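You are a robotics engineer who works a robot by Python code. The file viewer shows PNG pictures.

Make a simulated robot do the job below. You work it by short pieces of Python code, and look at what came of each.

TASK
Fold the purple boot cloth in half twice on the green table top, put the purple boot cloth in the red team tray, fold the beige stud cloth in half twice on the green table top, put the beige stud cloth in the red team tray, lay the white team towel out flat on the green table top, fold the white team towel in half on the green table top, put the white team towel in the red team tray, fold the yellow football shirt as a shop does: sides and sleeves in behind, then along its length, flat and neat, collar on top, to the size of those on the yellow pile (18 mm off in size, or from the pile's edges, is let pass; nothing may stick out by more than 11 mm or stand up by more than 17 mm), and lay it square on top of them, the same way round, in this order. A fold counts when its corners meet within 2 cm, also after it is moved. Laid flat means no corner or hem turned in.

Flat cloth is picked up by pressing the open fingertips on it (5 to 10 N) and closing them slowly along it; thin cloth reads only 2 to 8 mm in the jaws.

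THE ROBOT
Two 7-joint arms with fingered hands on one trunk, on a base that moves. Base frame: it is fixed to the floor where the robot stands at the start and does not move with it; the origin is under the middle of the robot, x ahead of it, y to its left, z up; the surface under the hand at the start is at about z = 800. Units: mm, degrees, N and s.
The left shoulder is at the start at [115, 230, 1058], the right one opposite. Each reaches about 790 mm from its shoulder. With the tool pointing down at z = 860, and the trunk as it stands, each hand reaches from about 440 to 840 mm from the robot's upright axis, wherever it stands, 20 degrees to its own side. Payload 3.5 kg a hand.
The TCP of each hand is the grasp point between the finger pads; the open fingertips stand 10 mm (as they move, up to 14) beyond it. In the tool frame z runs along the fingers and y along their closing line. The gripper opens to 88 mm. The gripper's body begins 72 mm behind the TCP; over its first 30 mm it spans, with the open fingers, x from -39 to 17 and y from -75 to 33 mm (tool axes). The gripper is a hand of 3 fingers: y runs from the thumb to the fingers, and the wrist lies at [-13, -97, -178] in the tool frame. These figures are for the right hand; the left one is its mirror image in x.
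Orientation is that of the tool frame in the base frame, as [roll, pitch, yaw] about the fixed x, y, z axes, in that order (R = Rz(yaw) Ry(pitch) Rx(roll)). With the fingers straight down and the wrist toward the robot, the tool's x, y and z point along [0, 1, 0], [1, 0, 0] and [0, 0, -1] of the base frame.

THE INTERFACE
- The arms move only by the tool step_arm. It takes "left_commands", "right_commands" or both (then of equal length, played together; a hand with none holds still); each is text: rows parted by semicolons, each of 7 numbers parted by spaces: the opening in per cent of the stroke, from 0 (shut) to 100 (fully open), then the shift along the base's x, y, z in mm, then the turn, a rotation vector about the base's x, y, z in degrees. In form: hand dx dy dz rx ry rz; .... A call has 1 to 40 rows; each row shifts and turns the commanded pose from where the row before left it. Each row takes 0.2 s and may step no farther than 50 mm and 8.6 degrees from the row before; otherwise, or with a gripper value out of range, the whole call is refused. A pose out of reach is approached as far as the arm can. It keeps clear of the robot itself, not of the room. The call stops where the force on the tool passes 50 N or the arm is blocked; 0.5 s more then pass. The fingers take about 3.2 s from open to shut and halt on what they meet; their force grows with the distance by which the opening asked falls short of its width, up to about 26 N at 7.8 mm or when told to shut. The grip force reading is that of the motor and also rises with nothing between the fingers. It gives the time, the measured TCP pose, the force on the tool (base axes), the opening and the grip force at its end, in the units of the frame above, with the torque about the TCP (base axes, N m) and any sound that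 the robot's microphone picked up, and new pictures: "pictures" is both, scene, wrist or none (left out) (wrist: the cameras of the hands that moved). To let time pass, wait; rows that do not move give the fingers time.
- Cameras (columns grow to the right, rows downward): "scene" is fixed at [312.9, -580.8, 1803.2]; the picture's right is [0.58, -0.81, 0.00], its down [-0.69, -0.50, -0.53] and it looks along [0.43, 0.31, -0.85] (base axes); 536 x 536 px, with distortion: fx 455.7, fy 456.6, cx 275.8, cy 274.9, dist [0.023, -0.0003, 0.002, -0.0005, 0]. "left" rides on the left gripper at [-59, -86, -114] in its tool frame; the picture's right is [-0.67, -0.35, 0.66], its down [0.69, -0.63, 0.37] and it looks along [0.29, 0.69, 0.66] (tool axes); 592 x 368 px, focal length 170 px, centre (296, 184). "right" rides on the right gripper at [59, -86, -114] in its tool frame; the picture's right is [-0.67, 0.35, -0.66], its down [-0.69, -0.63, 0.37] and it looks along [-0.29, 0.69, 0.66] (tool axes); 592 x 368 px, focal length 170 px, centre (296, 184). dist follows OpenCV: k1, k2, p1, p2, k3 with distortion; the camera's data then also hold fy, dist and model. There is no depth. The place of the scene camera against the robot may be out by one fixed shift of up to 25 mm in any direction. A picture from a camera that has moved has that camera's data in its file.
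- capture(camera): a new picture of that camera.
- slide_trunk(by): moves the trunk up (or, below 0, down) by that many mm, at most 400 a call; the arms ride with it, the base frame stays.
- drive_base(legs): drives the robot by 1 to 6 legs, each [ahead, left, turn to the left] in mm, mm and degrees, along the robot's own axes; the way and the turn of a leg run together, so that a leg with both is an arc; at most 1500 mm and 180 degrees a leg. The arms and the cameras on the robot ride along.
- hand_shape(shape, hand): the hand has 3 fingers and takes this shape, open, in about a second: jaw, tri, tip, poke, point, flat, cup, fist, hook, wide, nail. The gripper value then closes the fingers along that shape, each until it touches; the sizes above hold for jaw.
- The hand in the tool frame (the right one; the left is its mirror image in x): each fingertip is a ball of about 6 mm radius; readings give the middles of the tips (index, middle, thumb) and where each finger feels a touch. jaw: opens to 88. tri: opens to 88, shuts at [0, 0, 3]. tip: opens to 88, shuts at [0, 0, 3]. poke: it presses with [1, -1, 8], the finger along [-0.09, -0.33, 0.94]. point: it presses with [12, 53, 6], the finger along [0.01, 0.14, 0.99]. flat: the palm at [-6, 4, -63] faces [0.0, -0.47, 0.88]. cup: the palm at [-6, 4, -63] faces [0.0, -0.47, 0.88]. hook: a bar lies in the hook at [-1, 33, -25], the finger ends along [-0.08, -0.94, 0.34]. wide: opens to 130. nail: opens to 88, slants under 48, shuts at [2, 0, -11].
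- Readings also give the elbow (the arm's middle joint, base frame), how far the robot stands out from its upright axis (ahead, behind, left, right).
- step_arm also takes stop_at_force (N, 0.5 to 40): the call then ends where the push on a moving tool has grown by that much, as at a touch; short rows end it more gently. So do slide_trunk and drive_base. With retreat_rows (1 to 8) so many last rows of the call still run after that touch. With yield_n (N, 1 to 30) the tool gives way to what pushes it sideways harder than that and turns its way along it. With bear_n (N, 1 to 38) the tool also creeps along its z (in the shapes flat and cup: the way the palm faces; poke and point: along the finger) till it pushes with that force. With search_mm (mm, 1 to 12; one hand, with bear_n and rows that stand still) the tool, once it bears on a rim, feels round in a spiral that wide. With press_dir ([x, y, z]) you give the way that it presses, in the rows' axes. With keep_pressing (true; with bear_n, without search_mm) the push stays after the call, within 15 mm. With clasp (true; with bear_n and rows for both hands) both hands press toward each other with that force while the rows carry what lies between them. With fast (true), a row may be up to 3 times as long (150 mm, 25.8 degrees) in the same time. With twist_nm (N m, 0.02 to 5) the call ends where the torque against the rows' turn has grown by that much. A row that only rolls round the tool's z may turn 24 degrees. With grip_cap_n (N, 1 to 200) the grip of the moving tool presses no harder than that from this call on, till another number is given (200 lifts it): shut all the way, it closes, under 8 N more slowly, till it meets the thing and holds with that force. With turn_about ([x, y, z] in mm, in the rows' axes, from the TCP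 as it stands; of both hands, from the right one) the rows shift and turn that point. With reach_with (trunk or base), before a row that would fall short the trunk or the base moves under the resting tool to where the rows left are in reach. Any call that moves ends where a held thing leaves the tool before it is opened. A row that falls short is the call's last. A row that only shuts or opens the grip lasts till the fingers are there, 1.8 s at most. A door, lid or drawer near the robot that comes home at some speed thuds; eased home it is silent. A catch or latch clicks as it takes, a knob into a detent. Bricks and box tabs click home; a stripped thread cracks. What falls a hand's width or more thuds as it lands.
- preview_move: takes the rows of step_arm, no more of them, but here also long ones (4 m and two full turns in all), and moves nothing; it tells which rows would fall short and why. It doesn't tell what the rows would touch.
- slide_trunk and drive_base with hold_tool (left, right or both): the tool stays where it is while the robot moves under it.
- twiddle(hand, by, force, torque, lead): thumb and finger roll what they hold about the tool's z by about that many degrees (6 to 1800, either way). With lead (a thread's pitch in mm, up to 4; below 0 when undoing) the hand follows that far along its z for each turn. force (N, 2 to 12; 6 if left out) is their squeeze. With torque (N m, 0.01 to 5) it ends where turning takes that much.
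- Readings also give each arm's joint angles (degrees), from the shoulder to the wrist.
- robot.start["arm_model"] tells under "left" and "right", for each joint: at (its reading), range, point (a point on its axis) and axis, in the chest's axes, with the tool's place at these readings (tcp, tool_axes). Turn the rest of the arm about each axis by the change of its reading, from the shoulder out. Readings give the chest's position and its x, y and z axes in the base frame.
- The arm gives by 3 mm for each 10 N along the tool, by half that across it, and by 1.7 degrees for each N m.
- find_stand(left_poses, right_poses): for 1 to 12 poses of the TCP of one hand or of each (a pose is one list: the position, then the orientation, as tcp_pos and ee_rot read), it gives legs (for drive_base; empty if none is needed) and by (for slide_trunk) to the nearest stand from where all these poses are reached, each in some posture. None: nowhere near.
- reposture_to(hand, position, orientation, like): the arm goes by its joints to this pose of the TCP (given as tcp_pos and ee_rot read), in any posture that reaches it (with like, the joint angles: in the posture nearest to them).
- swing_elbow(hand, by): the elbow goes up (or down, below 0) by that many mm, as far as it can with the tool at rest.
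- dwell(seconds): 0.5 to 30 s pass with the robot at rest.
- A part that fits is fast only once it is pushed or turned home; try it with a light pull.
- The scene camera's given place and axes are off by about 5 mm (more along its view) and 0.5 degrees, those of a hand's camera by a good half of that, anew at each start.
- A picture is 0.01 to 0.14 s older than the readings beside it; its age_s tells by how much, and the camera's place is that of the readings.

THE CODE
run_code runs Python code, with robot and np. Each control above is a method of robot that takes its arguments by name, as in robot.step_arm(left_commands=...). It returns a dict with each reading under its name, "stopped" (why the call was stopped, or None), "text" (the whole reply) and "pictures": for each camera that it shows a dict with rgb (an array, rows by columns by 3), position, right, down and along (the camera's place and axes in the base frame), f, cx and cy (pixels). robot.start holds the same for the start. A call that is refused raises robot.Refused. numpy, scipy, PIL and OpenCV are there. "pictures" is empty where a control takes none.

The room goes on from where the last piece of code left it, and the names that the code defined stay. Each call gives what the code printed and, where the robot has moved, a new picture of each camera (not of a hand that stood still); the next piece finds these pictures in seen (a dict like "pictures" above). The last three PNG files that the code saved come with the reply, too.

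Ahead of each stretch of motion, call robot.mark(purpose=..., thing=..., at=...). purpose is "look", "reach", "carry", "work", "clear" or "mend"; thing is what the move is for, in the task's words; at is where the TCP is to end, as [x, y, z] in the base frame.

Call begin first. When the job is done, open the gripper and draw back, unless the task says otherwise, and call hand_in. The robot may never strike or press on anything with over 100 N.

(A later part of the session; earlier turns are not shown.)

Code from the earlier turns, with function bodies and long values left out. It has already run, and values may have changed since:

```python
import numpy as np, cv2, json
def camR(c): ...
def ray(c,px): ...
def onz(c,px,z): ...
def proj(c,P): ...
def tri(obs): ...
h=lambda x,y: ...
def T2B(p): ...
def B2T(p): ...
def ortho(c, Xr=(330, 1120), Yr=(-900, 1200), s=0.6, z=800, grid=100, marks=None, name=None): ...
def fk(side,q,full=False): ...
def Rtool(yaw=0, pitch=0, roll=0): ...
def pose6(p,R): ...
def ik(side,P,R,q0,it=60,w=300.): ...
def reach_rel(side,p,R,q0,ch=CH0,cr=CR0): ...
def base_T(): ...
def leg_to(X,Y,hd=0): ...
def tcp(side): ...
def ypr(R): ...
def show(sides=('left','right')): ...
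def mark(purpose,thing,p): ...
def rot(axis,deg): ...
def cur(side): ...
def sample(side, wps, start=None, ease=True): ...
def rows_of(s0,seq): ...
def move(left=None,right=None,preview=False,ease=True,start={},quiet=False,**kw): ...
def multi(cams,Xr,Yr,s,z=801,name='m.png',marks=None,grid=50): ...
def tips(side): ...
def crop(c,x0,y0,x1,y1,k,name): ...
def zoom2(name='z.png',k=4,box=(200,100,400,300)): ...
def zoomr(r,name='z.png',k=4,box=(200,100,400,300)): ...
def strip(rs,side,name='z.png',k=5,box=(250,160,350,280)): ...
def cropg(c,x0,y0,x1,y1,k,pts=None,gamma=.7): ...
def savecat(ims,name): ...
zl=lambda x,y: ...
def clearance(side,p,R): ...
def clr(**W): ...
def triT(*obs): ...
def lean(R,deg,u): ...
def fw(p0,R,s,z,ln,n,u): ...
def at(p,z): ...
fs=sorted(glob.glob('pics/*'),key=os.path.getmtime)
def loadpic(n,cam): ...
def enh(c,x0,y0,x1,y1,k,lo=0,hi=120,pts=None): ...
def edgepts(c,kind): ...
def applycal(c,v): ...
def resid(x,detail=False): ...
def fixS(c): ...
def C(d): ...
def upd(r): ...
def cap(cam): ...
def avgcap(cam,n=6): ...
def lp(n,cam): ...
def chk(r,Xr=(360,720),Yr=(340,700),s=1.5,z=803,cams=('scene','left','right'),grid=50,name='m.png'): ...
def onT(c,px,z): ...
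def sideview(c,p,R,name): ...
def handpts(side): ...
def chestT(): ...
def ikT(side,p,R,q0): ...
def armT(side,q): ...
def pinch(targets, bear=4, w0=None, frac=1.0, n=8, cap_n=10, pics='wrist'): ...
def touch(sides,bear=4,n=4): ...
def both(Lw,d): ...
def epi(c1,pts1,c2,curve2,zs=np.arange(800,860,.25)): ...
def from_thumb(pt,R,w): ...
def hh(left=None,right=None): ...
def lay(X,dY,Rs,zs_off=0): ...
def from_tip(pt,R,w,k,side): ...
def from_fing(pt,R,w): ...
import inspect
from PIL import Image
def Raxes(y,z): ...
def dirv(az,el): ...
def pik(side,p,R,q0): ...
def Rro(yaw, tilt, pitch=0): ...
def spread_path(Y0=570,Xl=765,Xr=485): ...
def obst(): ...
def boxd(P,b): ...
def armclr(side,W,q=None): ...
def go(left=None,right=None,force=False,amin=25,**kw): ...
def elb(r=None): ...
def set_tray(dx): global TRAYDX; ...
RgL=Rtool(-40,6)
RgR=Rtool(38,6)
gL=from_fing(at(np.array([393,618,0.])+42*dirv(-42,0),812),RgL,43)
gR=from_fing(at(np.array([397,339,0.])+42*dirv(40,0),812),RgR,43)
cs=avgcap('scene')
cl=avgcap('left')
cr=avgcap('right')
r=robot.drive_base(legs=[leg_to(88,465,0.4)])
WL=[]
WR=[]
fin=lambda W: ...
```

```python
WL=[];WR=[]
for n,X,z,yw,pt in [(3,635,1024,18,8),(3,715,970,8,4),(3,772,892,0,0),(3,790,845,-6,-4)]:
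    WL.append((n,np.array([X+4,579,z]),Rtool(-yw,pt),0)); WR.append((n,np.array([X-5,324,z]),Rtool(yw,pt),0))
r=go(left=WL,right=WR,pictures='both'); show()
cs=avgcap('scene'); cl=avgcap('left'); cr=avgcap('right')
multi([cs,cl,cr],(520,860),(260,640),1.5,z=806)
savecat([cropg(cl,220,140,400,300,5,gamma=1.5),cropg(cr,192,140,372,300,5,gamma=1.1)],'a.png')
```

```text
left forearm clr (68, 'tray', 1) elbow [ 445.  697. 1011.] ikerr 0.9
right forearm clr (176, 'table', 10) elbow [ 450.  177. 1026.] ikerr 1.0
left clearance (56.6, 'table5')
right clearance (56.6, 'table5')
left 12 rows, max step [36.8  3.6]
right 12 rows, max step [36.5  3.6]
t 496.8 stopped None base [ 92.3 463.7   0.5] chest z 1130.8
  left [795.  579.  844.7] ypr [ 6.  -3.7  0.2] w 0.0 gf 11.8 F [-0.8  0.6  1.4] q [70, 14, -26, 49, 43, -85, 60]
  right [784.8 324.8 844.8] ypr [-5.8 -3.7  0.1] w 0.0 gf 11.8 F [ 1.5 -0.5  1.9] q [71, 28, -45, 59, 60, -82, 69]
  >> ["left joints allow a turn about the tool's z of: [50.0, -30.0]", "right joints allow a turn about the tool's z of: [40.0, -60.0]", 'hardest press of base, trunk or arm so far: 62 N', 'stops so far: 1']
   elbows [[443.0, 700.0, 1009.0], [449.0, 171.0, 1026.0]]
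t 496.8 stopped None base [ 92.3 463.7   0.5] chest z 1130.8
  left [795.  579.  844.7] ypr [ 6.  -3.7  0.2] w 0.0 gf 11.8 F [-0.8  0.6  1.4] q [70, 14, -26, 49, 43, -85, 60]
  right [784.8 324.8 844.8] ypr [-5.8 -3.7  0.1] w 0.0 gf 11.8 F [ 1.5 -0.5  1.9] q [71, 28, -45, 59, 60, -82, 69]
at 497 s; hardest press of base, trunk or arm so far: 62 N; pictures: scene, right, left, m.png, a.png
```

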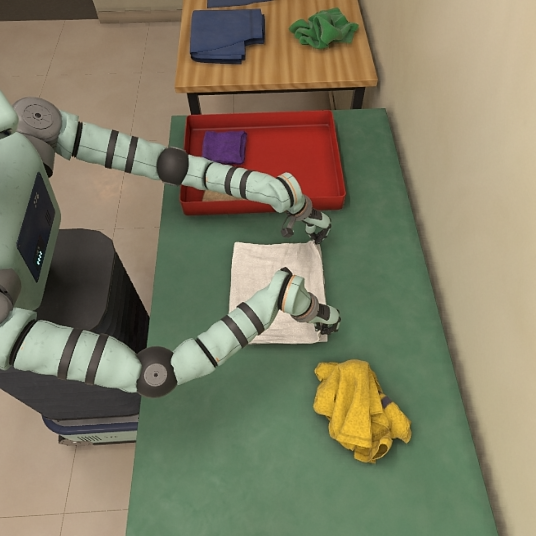

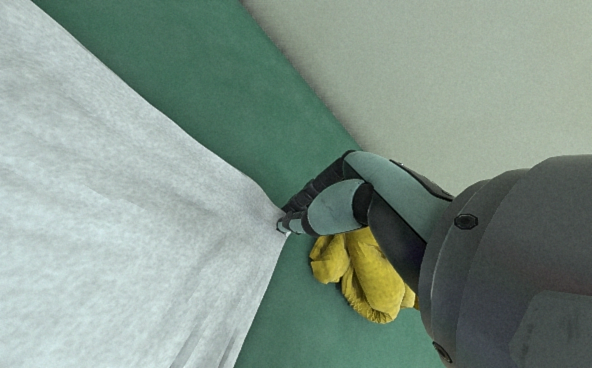

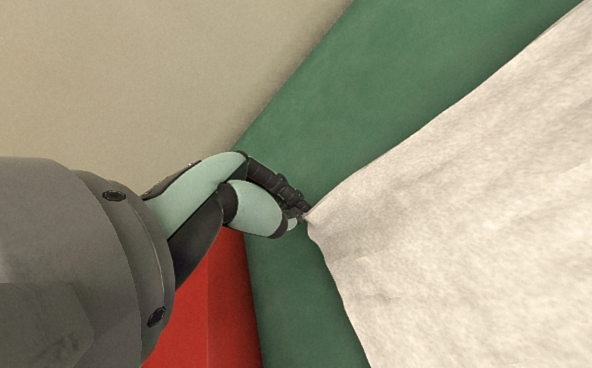

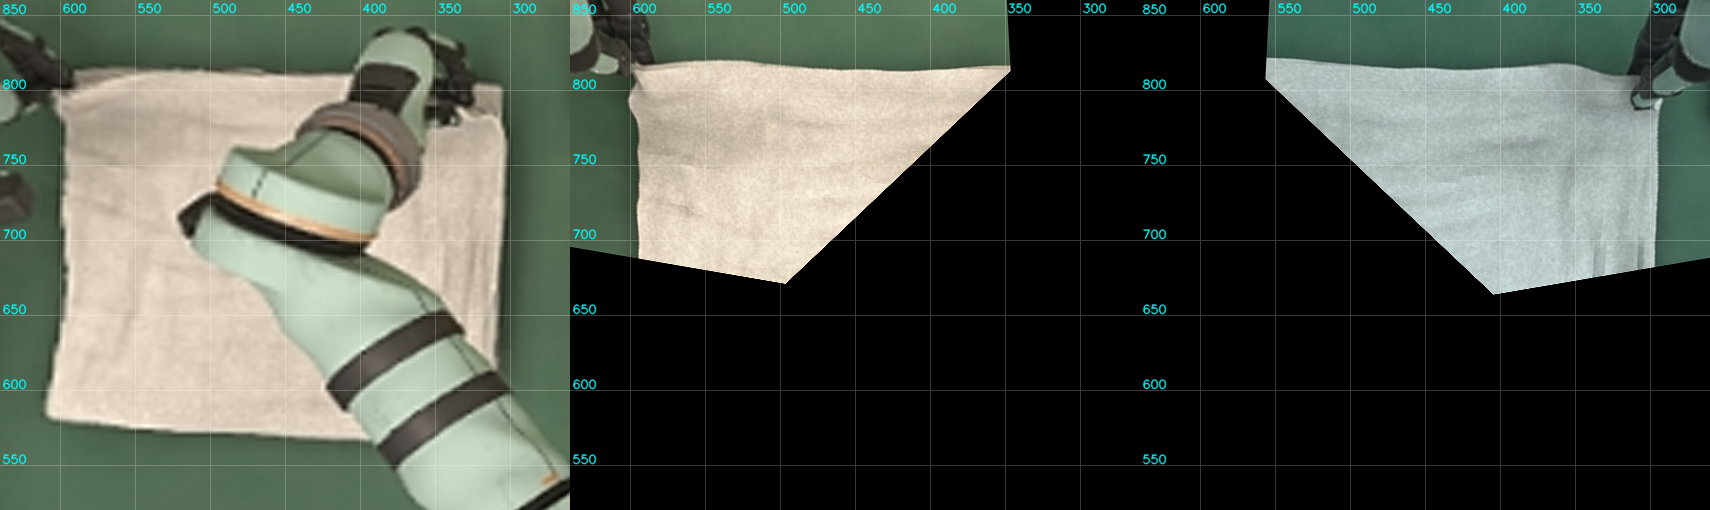

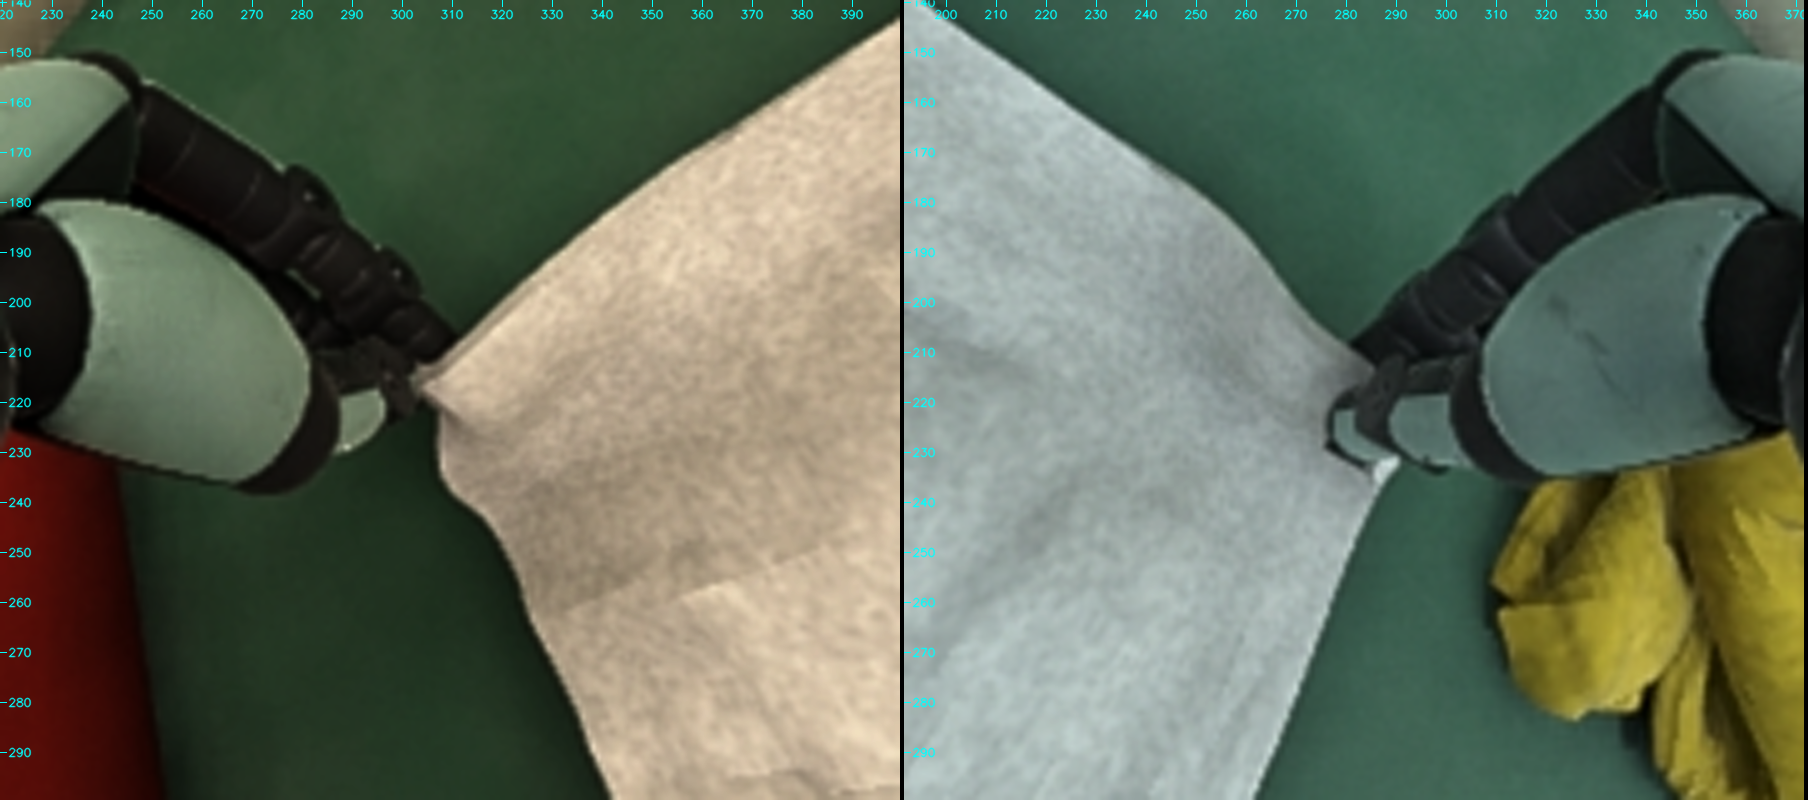

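```python
Rl=Rtool(6,-6); Rr_=Rtool(-6,-6)
fl=np.array([805,586,818.]); fr=np.array([792,319,819.])
r=go(left=[(4,fl,Rl,0)],right=[(4,fr,Rr_,0)],quiet=True)
mark('clear','white team towel',fr+[0,0,60])
WL=[(5,fl+[6,2,2],Rl,(4,26)),(4,fl+[0,6,60],Rtool(0,0),28)]
WR=[(5,fr+[8,-2,2],Rr_,(4,28)),(4,fr+[0,-6,60],Rtool(0,0),30)]
r=go(left=WL,right=WR,quiet=True,pictures='both'); show()
cs=avgcap('scene'); cl=avgcap('left'); cr=avgcap('right')
multi([cs,cl,cr],(520,860),(260,640),1.5,z=809)
savecat([cropg(cl,270,170,400,300,6,gamma=1.7),cropg(cr,192,170,322,300,6,gamma=1.3)],'a.png')
```

```text
left forearm clr (108, 'tray', 0) elbow [ 453.  679. 1030.] ikerr 0.9
right forearm clr (156, 'table', 3) elbow [ 454.  192. 1026.] ikerr 0.7
left clearance (28.3, 'table5')
right clearance (29.3, 'table5')
  >> ["left joints allow a turn about the tool's z of: [30.0, -10.0]", "right joints allow a turn about the tool's z of: [30.0, -40.0]", 'hardest press of base, trunk or arm so far: 62 N', 'stops so far: 1']
   elbows [[450.0, 683.0, 1026.0], [452.0, 190.0, 1026.0]]
left forearm clr (109, 'tray', 8) elbow [ 447.  717. 1014.] ikerr 1.0
right forearm clr (157, 'table', 1) elbow [ 449.  154. 1035.] ikerr 0.9
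left clearance (27.6, 'table5')
right clearance (29.1, 'table5')
  >> ["left joints allow a turn about the tool's z of: [50.0, -40.0]", "right joints allow a turn about the tool's z of: [60.0, -60.0]", 'hardest press of base, trunk or arm so far: 62 N', 'stops so far: 1']
   elbows [[443.0, 719.0, 1009.0], [447.0, 151.0, 1034.0]]
t 500.9 stopped None base [ 92.3 463.7   0.5] chest z 1130.8
  left [802.9 592.9 878.1] ypr [ 0.3 -0.   0.1] w 27.7 gf 0.1 F [ 0.6 -1.2  0.3] q [69, 18, -23, 55, 46, -85, 53]
  right [791.8 312.9 878.9] ypr [-0.1 -0.  -0.1] w 28.5 gf 0.0 F [ 0.  -0.3  0.3] q [71, 32, -43, 64, 61, -81, 63]
at 501 s; hardest press of base, trunk or arm so far: 62 N; pictures: scene, right, left, m.png, a.png
```

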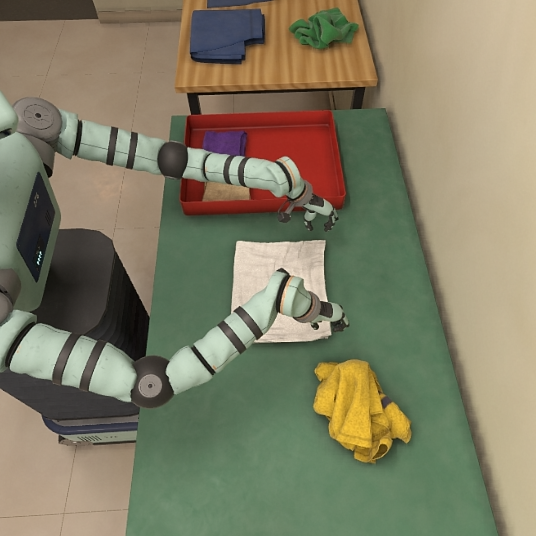

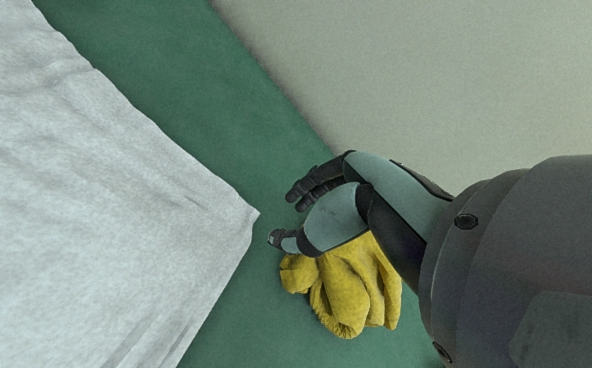

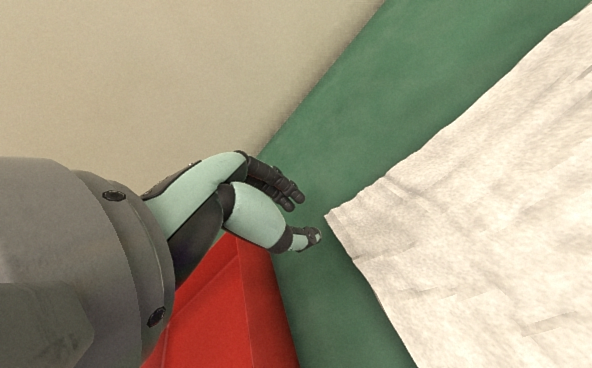

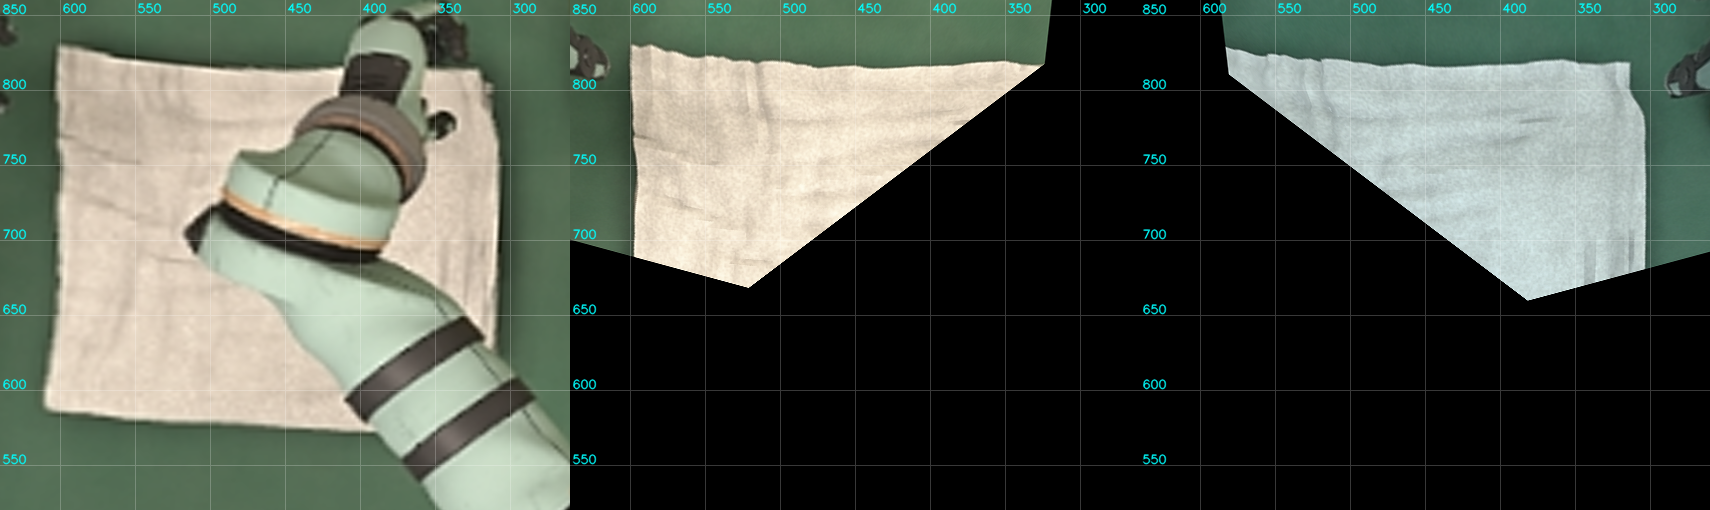

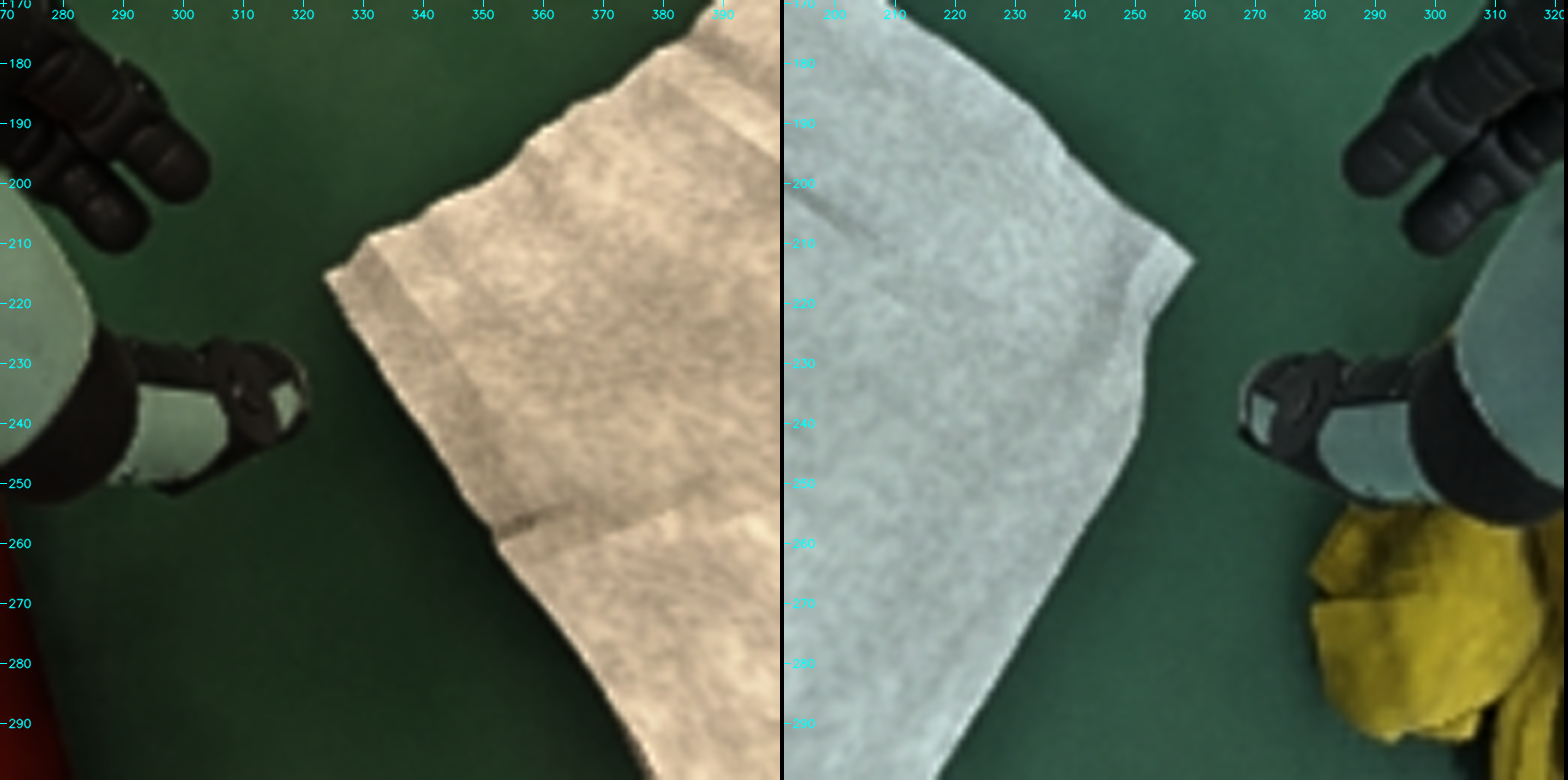

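```python
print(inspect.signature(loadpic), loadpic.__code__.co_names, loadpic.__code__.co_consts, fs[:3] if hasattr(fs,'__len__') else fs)
import glob,os
d=os.path.dirname(fs[0]) if len(fs) else '.'
L_=sorted(glob.glob(d+'/*'),key=os.path.getmtime)
print(len(L_)); print(L_[-60:])
```

```text
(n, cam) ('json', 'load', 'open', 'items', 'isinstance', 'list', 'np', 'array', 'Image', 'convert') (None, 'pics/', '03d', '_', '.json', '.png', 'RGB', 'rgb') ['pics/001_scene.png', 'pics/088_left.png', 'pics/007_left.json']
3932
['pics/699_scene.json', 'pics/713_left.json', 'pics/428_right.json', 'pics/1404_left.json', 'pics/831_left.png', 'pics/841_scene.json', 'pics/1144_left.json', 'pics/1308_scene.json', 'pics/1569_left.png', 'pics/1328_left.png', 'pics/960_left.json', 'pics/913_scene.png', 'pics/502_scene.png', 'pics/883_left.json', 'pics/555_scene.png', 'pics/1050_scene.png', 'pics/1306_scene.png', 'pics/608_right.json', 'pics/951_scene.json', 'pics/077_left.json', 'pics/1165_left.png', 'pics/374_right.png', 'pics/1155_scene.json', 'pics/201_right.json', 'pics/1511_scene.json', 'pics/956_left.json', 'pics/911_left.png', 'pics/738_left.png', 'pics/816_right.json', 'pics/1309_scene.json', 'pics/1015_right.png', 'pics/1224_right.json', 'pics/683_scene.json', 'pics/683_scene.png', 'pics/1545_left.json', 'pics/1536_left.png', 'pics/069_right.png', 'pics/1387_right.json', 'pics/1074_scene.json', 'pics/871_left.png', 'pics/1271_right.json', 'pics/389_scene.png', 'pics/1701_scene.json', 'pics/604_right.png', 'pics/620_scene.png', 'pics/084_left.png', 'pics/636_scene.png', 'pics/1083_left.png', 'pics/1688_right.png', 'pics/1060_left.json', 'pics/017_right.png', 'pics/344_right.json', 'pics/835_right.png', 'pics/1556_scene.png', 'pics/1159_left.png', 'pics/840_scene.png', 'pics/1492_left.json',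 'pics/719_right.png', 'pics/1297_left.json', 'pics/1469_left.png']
at 501 s; hardest press of base, trunk or arm so far: 62 N; pictures: none, as the robot has not moved
```

```python
def piclist(cam):
    return sorted(int(os.path.basename(f).split('_')[0]) for f in glob.glob('pics/*_%s.png'%cam))
ns=piclist('scene'); print(ns[-30:])
print(json.load(open('pics/%03d_scene.json'%ns[-1])).keys())
def oldscene(ids):
    c=dict(cs); c['rgb']=np.mean([np.array(Image.open('pics/%03d_scene.png'%i).convert('RGB'),float) for i in ids],0).astype(np.uint8); return c
groups=[];g_=[ns[-40]]
for a_,b_ in zip(ns[-40:-1],ns[-39:]):
    if b_-a_==1: g_.append(b_)
    else: groups.append(g_); g_=[b_]
groups.append(g_); print(groups)
```

```text
[1616, 1617, 1630, 1647, 1649, 1650, 1651, 1652, 1653, 1654, 1655, 1668, 1669, 1671, 1673, 1674, 1675, 1676, 1677, 1678, 1679, 1692, 1696, 1697, 1698, 1699, 1700, 1701, 1702, 1715]
dict_keys(['position', 'right', 'down', 'along', 'f', 'cx', 'cy', 'fy', 'dist', 'model', 'age_s'])
[[1590, 1591], [1598], [1608, 1609], [1611, 1612, 1613, 1614, 1615, 1616, 1617], [1630], [1647], [1649, 1650, 1651, 1652, 1653, 1654, 1655], [1668, 1669], [1671], [1673, 1674, 1675, 1676, 1677, 1678, 1679], [1692], [1696, 1697, 1698, 1699, 1700, 1701, 1702], [1715]]
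at 501 s; hardest press of base, trunk or arm so far: 62 N; pictures: none, as the robot has not moved
```

```python
c0=oldscene([1650,1651,1652,1653,1654,1655]); c1=oldscene([1674,1675,1676,1677,1678,1679]); c2=cs
def contrast(c,lo=120,hi=250):
    d=dict(c); x=np.clip((c['rgb'].astype(float)-lo)/(hi-lo),0,1); d['rgb']=(255*x**1.2).astype(np.uint8); return d
multi([contrast(c0),contrast(c1),contrast(c2)],(540,850),(280,640),1.6,z=807)
savecat([cropg(c1,225,230,340,350,7,gamma=1.5),cropg(c2,225,230,340,350,7,gamma=1.5)],'a.png')
```

```text
at 501 s; hardest press of base, trunk or arm so far: 62 N; pictures: m.png, a.png
```

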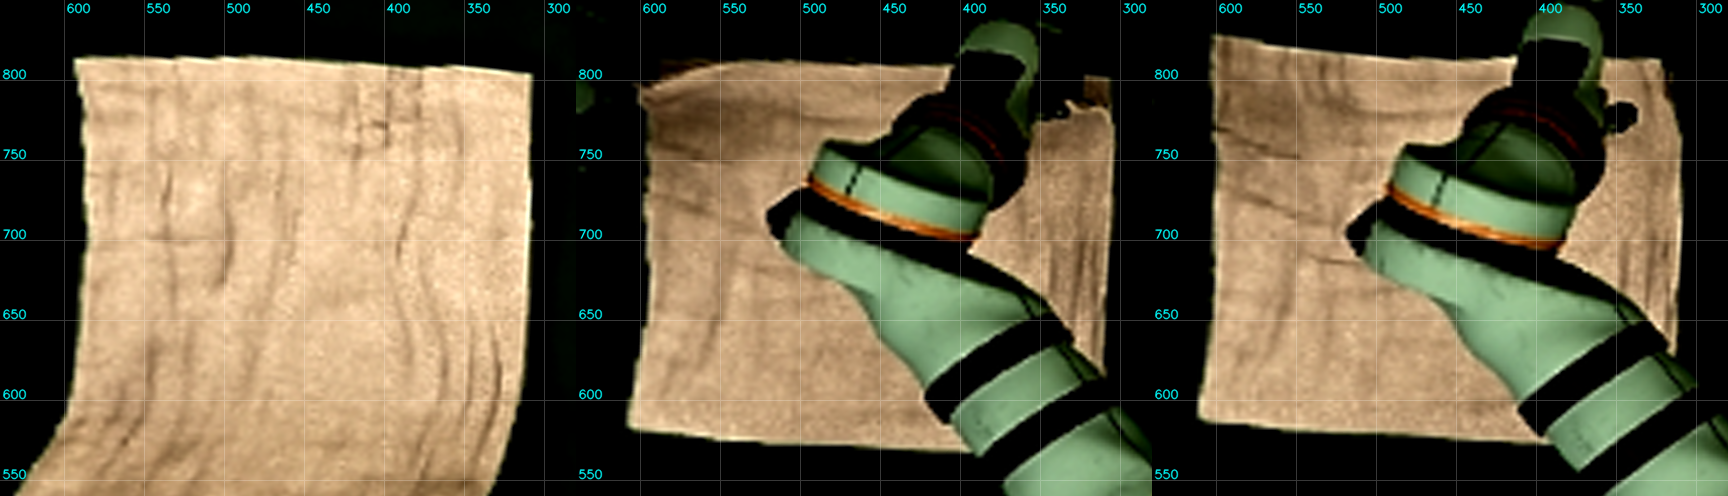

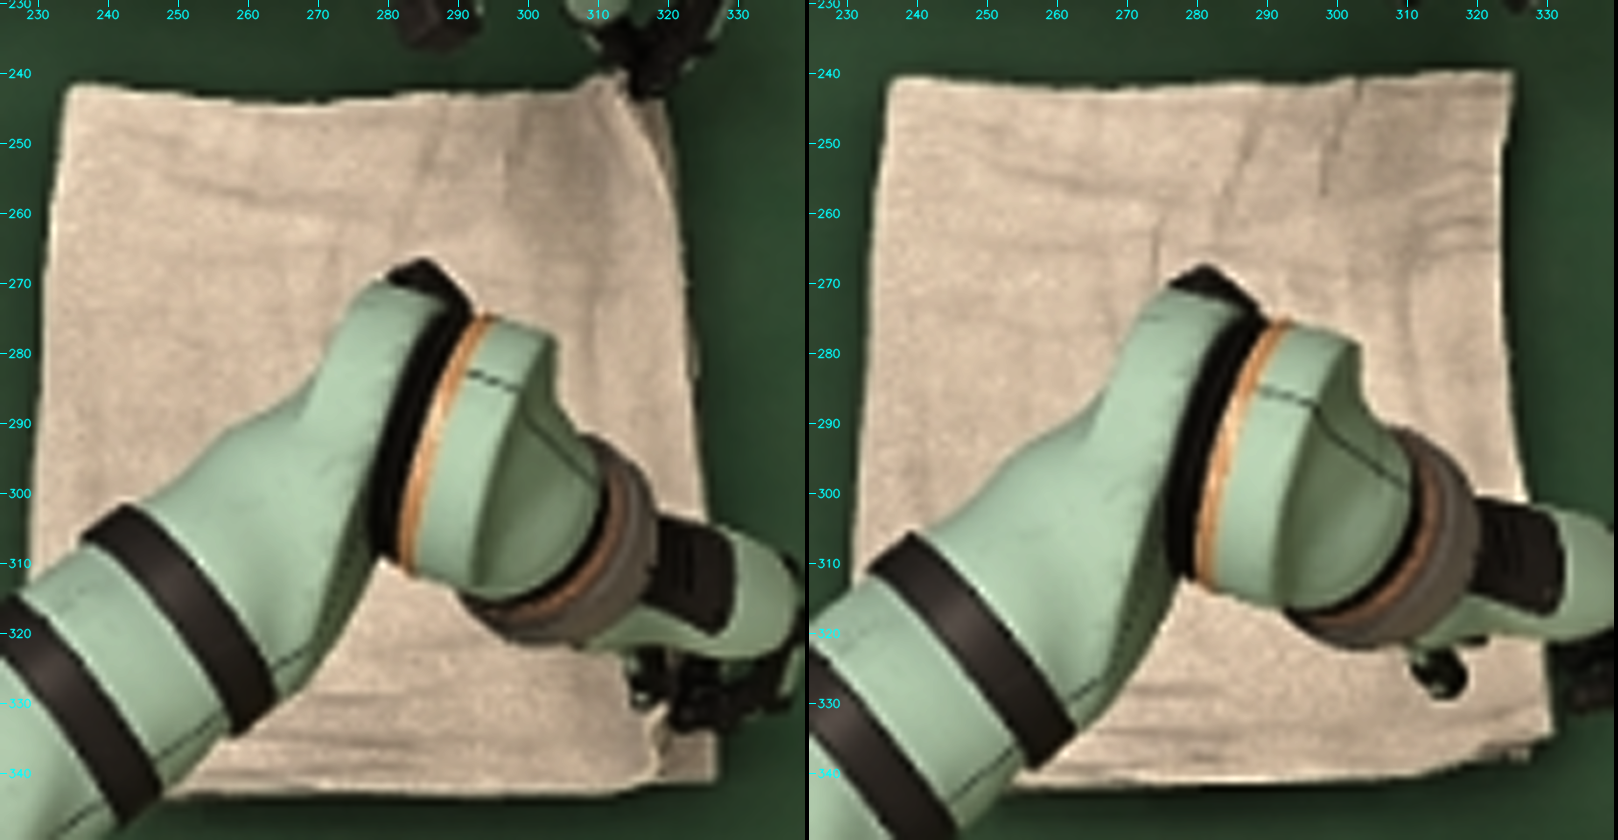

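```python
RgL=Rtool(-14,9); RgR=Rtool(10,9)
gL=from_fing(np.array([586+38,570,816.]),RgL,38)
gR=from_fing(np.array([571+38,352,816.]),RgR,38)
print(gL,gR)
WL=[(5,np.array([680,580,890.]),Rtool(-8,5),38),(5,gL+[0,0,35],RgL,38)]
WR=[(5,np.array([670,335,890.]),Rtool(6,5),38),(5,gR+[0,0,35],RgR,38)]
for s,W,g_,R_ in (('left',WL,gL,RgL),('right',WR,gR,RgR)): print(armclr(s,W+[(3,g_,R_,38)]))
print(hh(WL,WR))
mark('reach','white team towel',gR)
r=go(left=WL,right=WR,pictures='both'); show()
cs=avgcap('scene'); cl=avgcap('left'); cr=avgcap('right')
multi([cs,cl,cr],(520,860),(260,640),1.5,z=809,marks=[from_thumb(gL,RgL,38)*0+gL,gR])
```

```text
[599.26803006 576.16637267 815.20281072] [583.89813148 347.57386331 815.20281072]
((35, 'tray', 12), array([295., 812., 876.]), array([ 31.,  26., -30., 114.,  38., -91.,  60.]), 0.9)
((103, 'table', 12), array([340.,  56., 949.]), array([ 42.,  45., -50., 120.,  41., -89.,  88.]), 0.7)
hand-hand (102.9, 6)
102.9
left forearm clr (39, 'tray', 4) elbow [308. 807. 882.] ikerr 0.9
right forearm clr (114, 'table', 9) elbow [351.  54. 962.] ikerr 1.0
left clearance (69.2, 'table5')
right clearance (69.2, 'table5')
left 10 rows, max step [32.3  1.9]
right 10 rows, max step [32.5  1.6]
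t 504.4 stopped None base [ 92.3 463.7   0.5] chest z 1130.9
  left [600.7 575.2 850.4] ypr [-14.2   8.7  -0.2] w 35.9 gf 0.1 F [-0.3  0.6  2.4] q [34, 27, -28, 118, 45, -99, 63]
  right [582.8 347.9 850.6] ypr [10.1  9.  -0.1] w 36.3 gf 0.0 F [ 1.1 -1.5  1.6] q [45, 46, -47, 124, 48, -96, 90]
  >> ["left joints allow a turn about the tool's z of: [290.0, -70.0]", "right joints allow a turn about the tool's z of: [80.0, -300.0]", 'hardest press of base, trunk or arm so far: 62 N', 'stops so far: 1']
   elbows [[310.0, 810.0, 887.0], [350.0, 53.0, 962.0]]
t 504.4 stopped None base [ 92.3 463.7   0.5] chest z 1130.9
  left [600.7 575.2 850.4] ypr [-14.2   8.7  -0.2] w 35.9 gf 0.1 F [-0.3  0.6  2.4] q [34, 27, -28, 118, 45, -99, 63]
  right [582.8 347.9 850.6] ypr [10.1  9.  -0.1] w 36.3 gf 0.0 F [ 1.1 -1.5  1.6] q [45, 46, -47, 124, 48, -96, 90]
at 504 s; hardest press of base, trunk or arm so far: 62 N; pictures: scene, right, left, m.png
```

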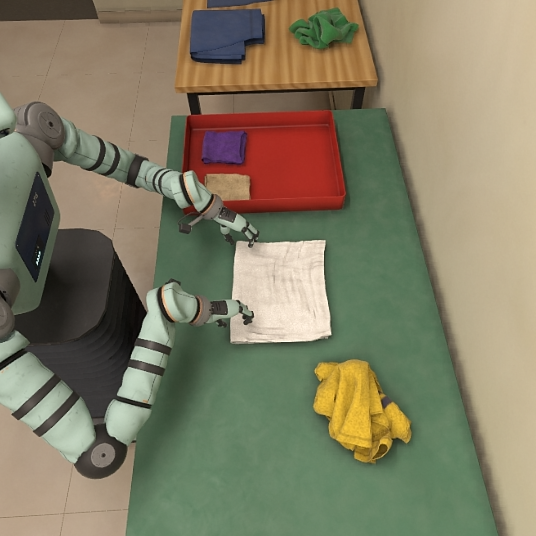

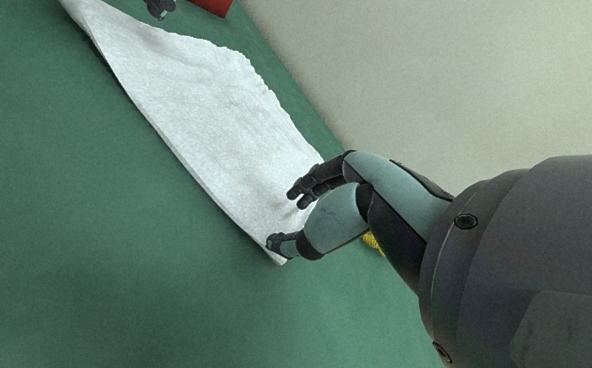

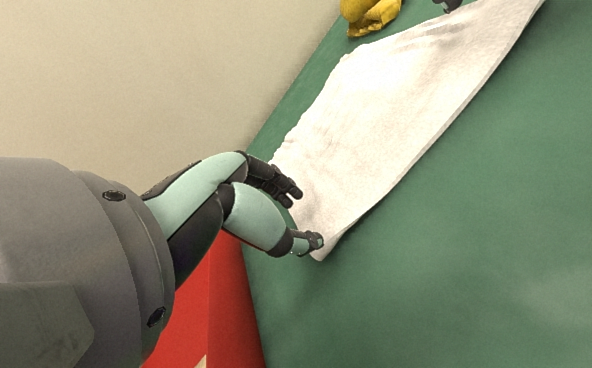

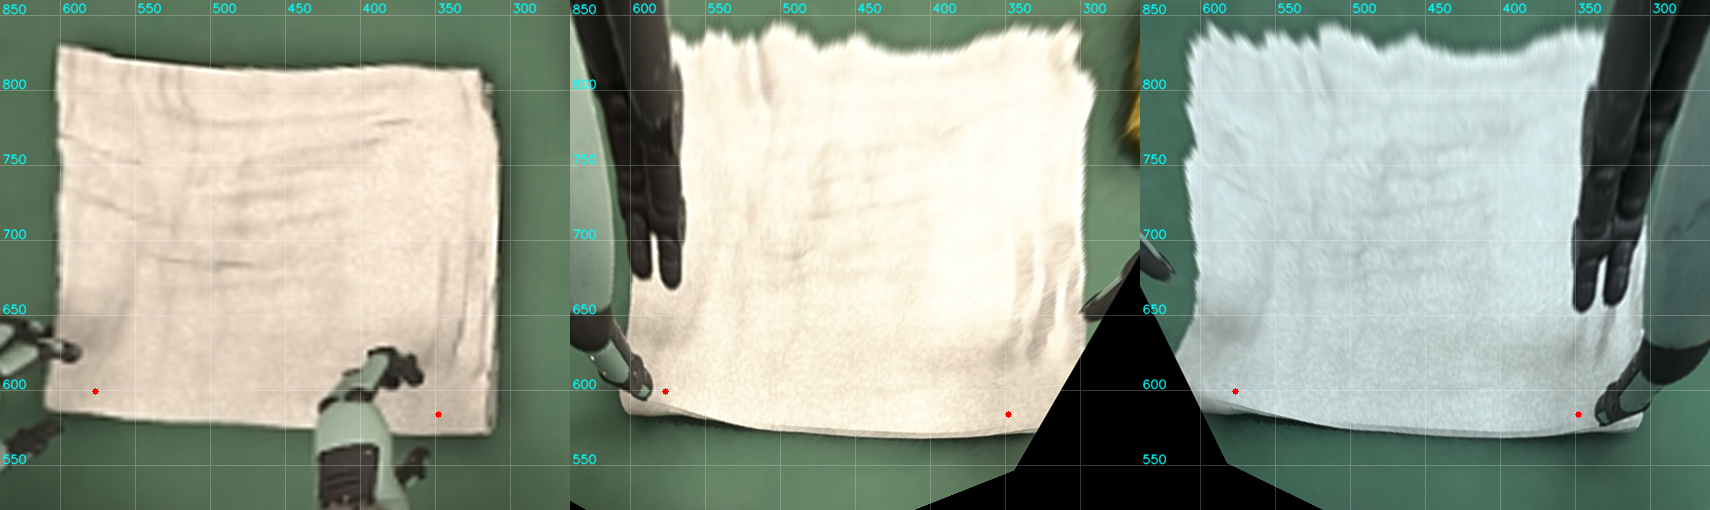

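```python
gL=gL+[-3,0,0]
r=go(left=[(4,gL+[0,0,2],RgL,38)],right=[(4,gR+[0,0,2],RgR,38)],quiet=True)
touch(['left','right'],bear=4)
r=pinch({'left':+1,'right':+1},bear=4,cap_n=12); show()
cl=avgcap('left'); cr=avgcap('right')
savecat([cropg(cl,220,140,400,300,5,gamma=1.5),cropg(cr,192,140,372,300,5,gamma=1.1)],'a.png')
print(tips('left'),tips('right'))
```

```text
left forearm clr (37, 'tray', 3) elbow [295. 815. 879.] ikerr 0.3
right forearm clr (104, 'table', 3) elbow [340.  56. 951.] ikerr 0.4
left clearance (36.2, 'table5')
right clearance (36.2, 'table5')
  >> ["left joints allow a turn about the tool's z of: [290.0, -60.0]", "right joints allow a turn about the tool's z of: [80.0, -300.0]", 'hardest press of base, trunk or arm so far: 62 N', 'stops so far: 1']
   elbows [[292.0, 815.0, 880.0], [341.0, 55.0, 953.0]]
left 4 rows, max step [0. 0.]
right 4 rows, max step [0. 0.]
t 506.7 stopped None base [ 92.3 463.7   0.5] chest z 1131.6
  left [596.8 576.3 815.2] ypr [-14.3   9.1   0.4] w 35.9 gf 0.1 F [-0.9  2.   3.2] q [30, 27, -30, 115, 38, -91, 60]
  right [584.6 346.8 815.4] ypr [10.1  9.  -0.1] w 36.3 gf 0.0 F [-0.   0.3  1.6] q [42, 45, -50, 120, 41, -89, 88]
  >> ["left joints allow a turn about the tool's z of: [290.0, -60.0]", "right joints allow a turn about the tool's z of: [80.0, -300.0]", 'hardest press of base, trunk or arm so far: 62 N', 'stops so far: 1']
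left 11 rows, max step [2.1 0. ]
right 11 rows, max step [2.1 0. ]
t 509.4 stopped None base [ 92.3 463.7   0.5] chest z 1131.6
  left [613.1 572.7 815.3] ypr [-14.3   9.1   0.4] w 10.9 gf 12.0 F [-0.7 -1.2  3.7] q [33, 26, -30, 112, 38, -89, 59]
  right [601.4 350.4 814. ] ypr [10.1  9.  -0.1] w 10.5 gf 11.9 F [0.2 0.2 3.8] q [44, 44, -50, 116, 41, -87, 86]
  >> ["left joints allow a turn about the tool's z of: [280.0, -70.0]", "right joints allow a turn about the tool's z of: [90.0, -290.0]", 'hardest press of base, trunk or arm so far: 62 N', 'stops so far: 1']
left [[-5.2, 9.9, 3.2], [9.2, 10.8, 3.2], [-1.1, -5.0, 0.5]]
right [[5.3, 9.6, 2.4], [-9.8, 11.4, 3.4], [0.1, -6.2, 1.1]]
t 509.4 stopped None base [ 92.3 463.7   0.5] chest z 1131.6
  left [613.1 572.7 815.3] ypr [-14.3   9.1   0.4] w 10.9 gf 12.0 F [-0.7 -1.2  3.7] q [33, 26, -30, 112, 38, -89, 59]
  right [601.4 350.4 814. ] ypr [10.1  9.  -0.1] w 10.5 gf 11.9 F [0.2 0.2 3.8] q [44, 44, -50, 116, 41, -87, 86]
[[621.8149999  565.17812104 813.66977697]
 [626.20861575 578.91883261 813.91264591]
 [608.14329509 572.86448502 814.00785468]] [[610.14687132 357.35970485 813.12206993]
 [614.69941936 342.83172339 812.44231916]
 [595.49528659 349.46591074 811.94347774]]
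at 509 s; hardest press of base, trunk or arm so far: 62 N; pictures: scene, right, left, a.png
```

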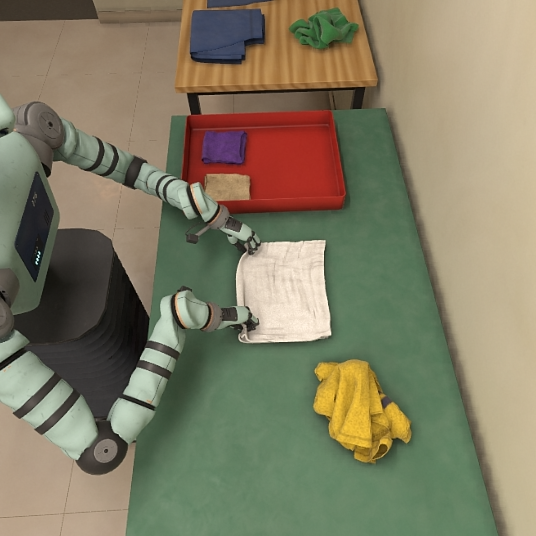

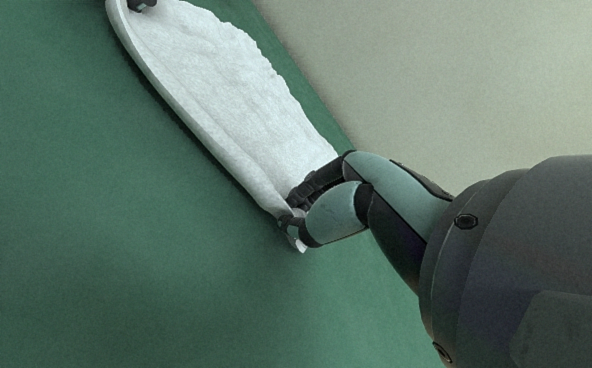

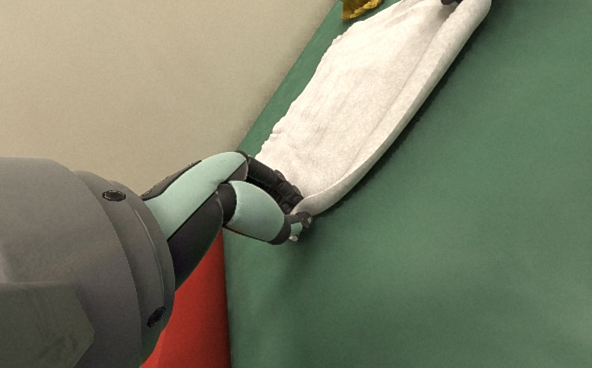

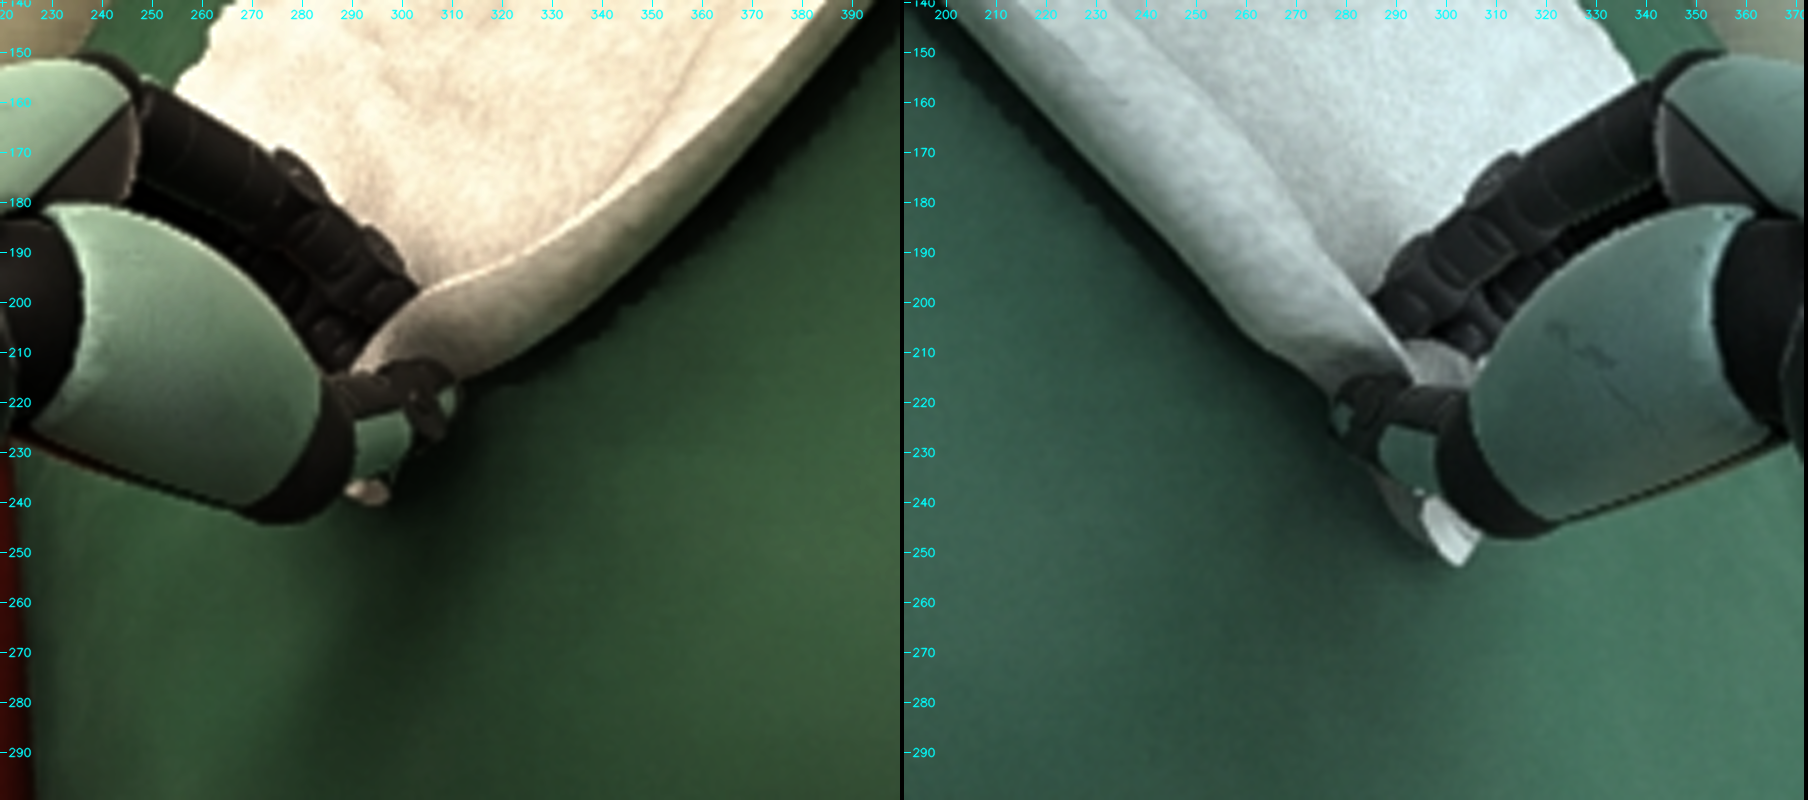

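```python
WL=[];WR=[]
for n,X,z,f in [(3,622,850,.1),(4,690,940,.5),(4,770,1035,.9),(4,810,1105,1)]:
    WL.append((n,np.array([X+6*(1-f),573,z]),Rtool(-14+3*f,9+9*f),0)); WR.append((n,np.array([X-6*(1-f),350,z]),Rtool(10+3*f,9+9*f),0))
mark('carry','white team towel',[650,895,828])
r=go(left=WL,right=WR,pictures='both'); show()
cs=avgcap('scene'); cl=avgcap('left'); cr=avgcap('right')
savecat([cropg(cs,290,170,380,330,5,gamma=1.5)],'a.png')
```

```text
left forearm clr (34, 'tray', 0) elbow [ 464.  735. 1082.] ikerr 0.9
right forearm clr (109, 'table', 0) elbow [ 463.  145. 1124.] ikerr 0.9
left clearance (40.1, 'table5')
right clearance (39.1, 'table5')
left 15 rows, max step [32.9  0.9]
right 15 rows, max step [33.8  0.9]
t 513.3 stopped None base [ 92.3 463.7   0.5] chest z 1131.6
  left [ 810.5  572.5 1103.6] ypr [-10.9  18.   -0.1] w 7.8 gf 13.0 F [0.4 0.3 1.9] q [80, 24, -16, 71, 54, -94, 48]
  right [ 810.9  350.1 1104.6] ypr [12.8 17.9 -0. ] w 8.2 gf 12.6 F [-0.1 -0.6 -0.7] q [86, 39, -37, 72, 69, -82, 54]
  >> ["left joints allow a turn about the tool's z of: [60.0, -80.0]", "right joints allow a turn about the tool's z of: [80.0, -60.0]", 'hardest press of base, trunk or arm so far: 62 N', 'stops so far: 1']
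   elbows [[464.0, 734.0, 1078.0], [463.0, 144.0, 1123.0]]
t 513.3 stopped None base [ 92.3 463.7   0.5] chest z 1131.6
  left [ 810.5  572.5 1103.6] ypr [-10.9  18.   -0.1] w 7.8 gf 13.0 F [0.4 0.3 1.9] q [80, 24, -16, 71, 54, -94, 48]
  right [ 810.9  350.1 1104.6] ypr [12.8 17.9 -0. ] w 8.2 gf 12.6 F [-0.1 -0.6 -0.7] q [86, 39, -37, 72, 69, -82, 54]
at 516 s; hardest press of base, trunk or arm so far: 62 N; pictures: scene, right, left, a.png
```

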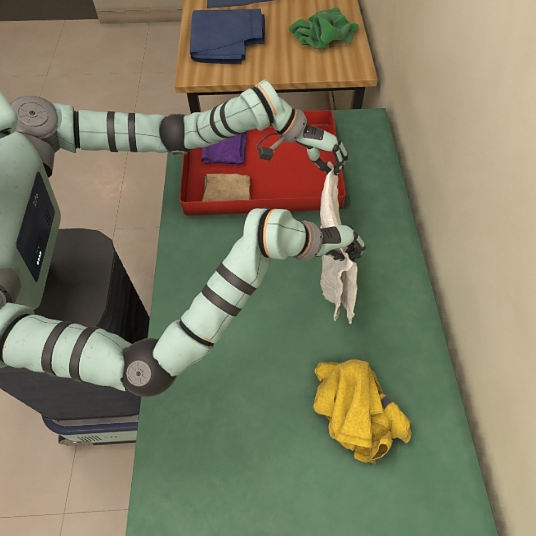

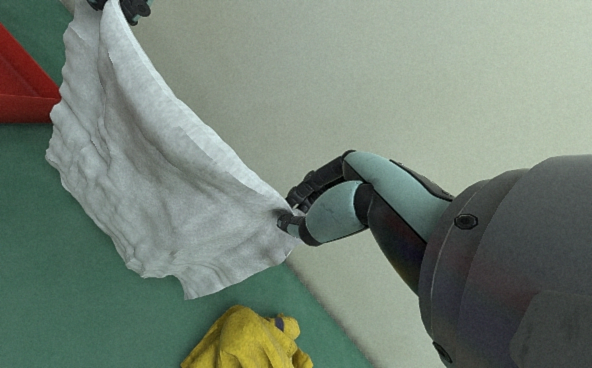

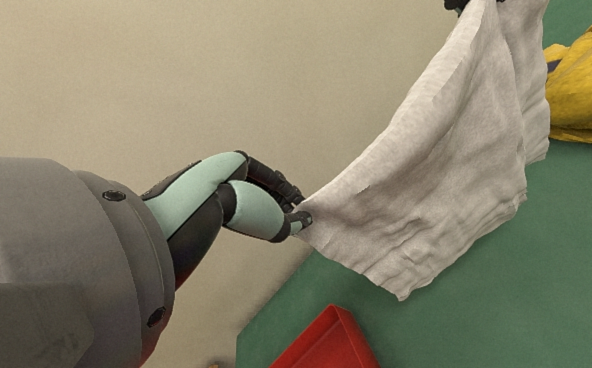

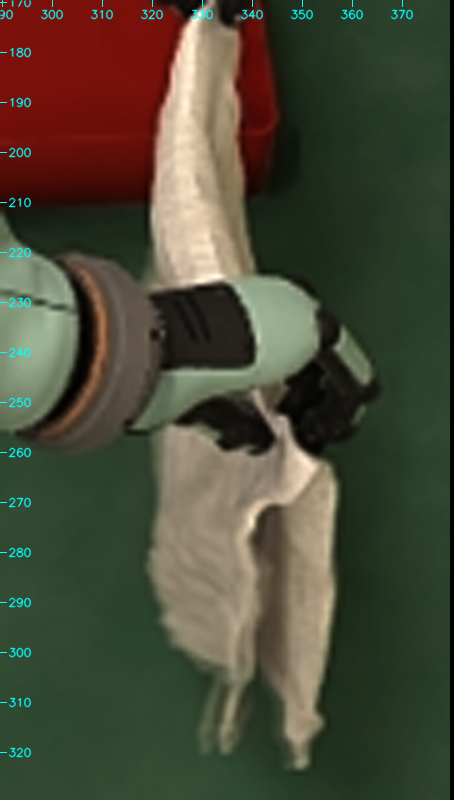

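```python
cs=cap('scene'); cr=cap('right'); cl=cap('left')
savecat([cropg(cs,300,230,380,335,7,gamma=1.5),cropg(cr,110,230,230,310,6,gamma=1.1),cropg(cl,480,110,580,230,5,gamma=1.3)],'a.png')
print(triT((seen['scene'] if False else cs,(334,320)),(cr,(185,300))))
```

```text
([814.3, 328.2, 872.1], [[-0.3, 0.1], [0.3, -0.6]])
at 516 s; hardest press of base, trunk or arm so far: 62 N; pictures: a.png
```

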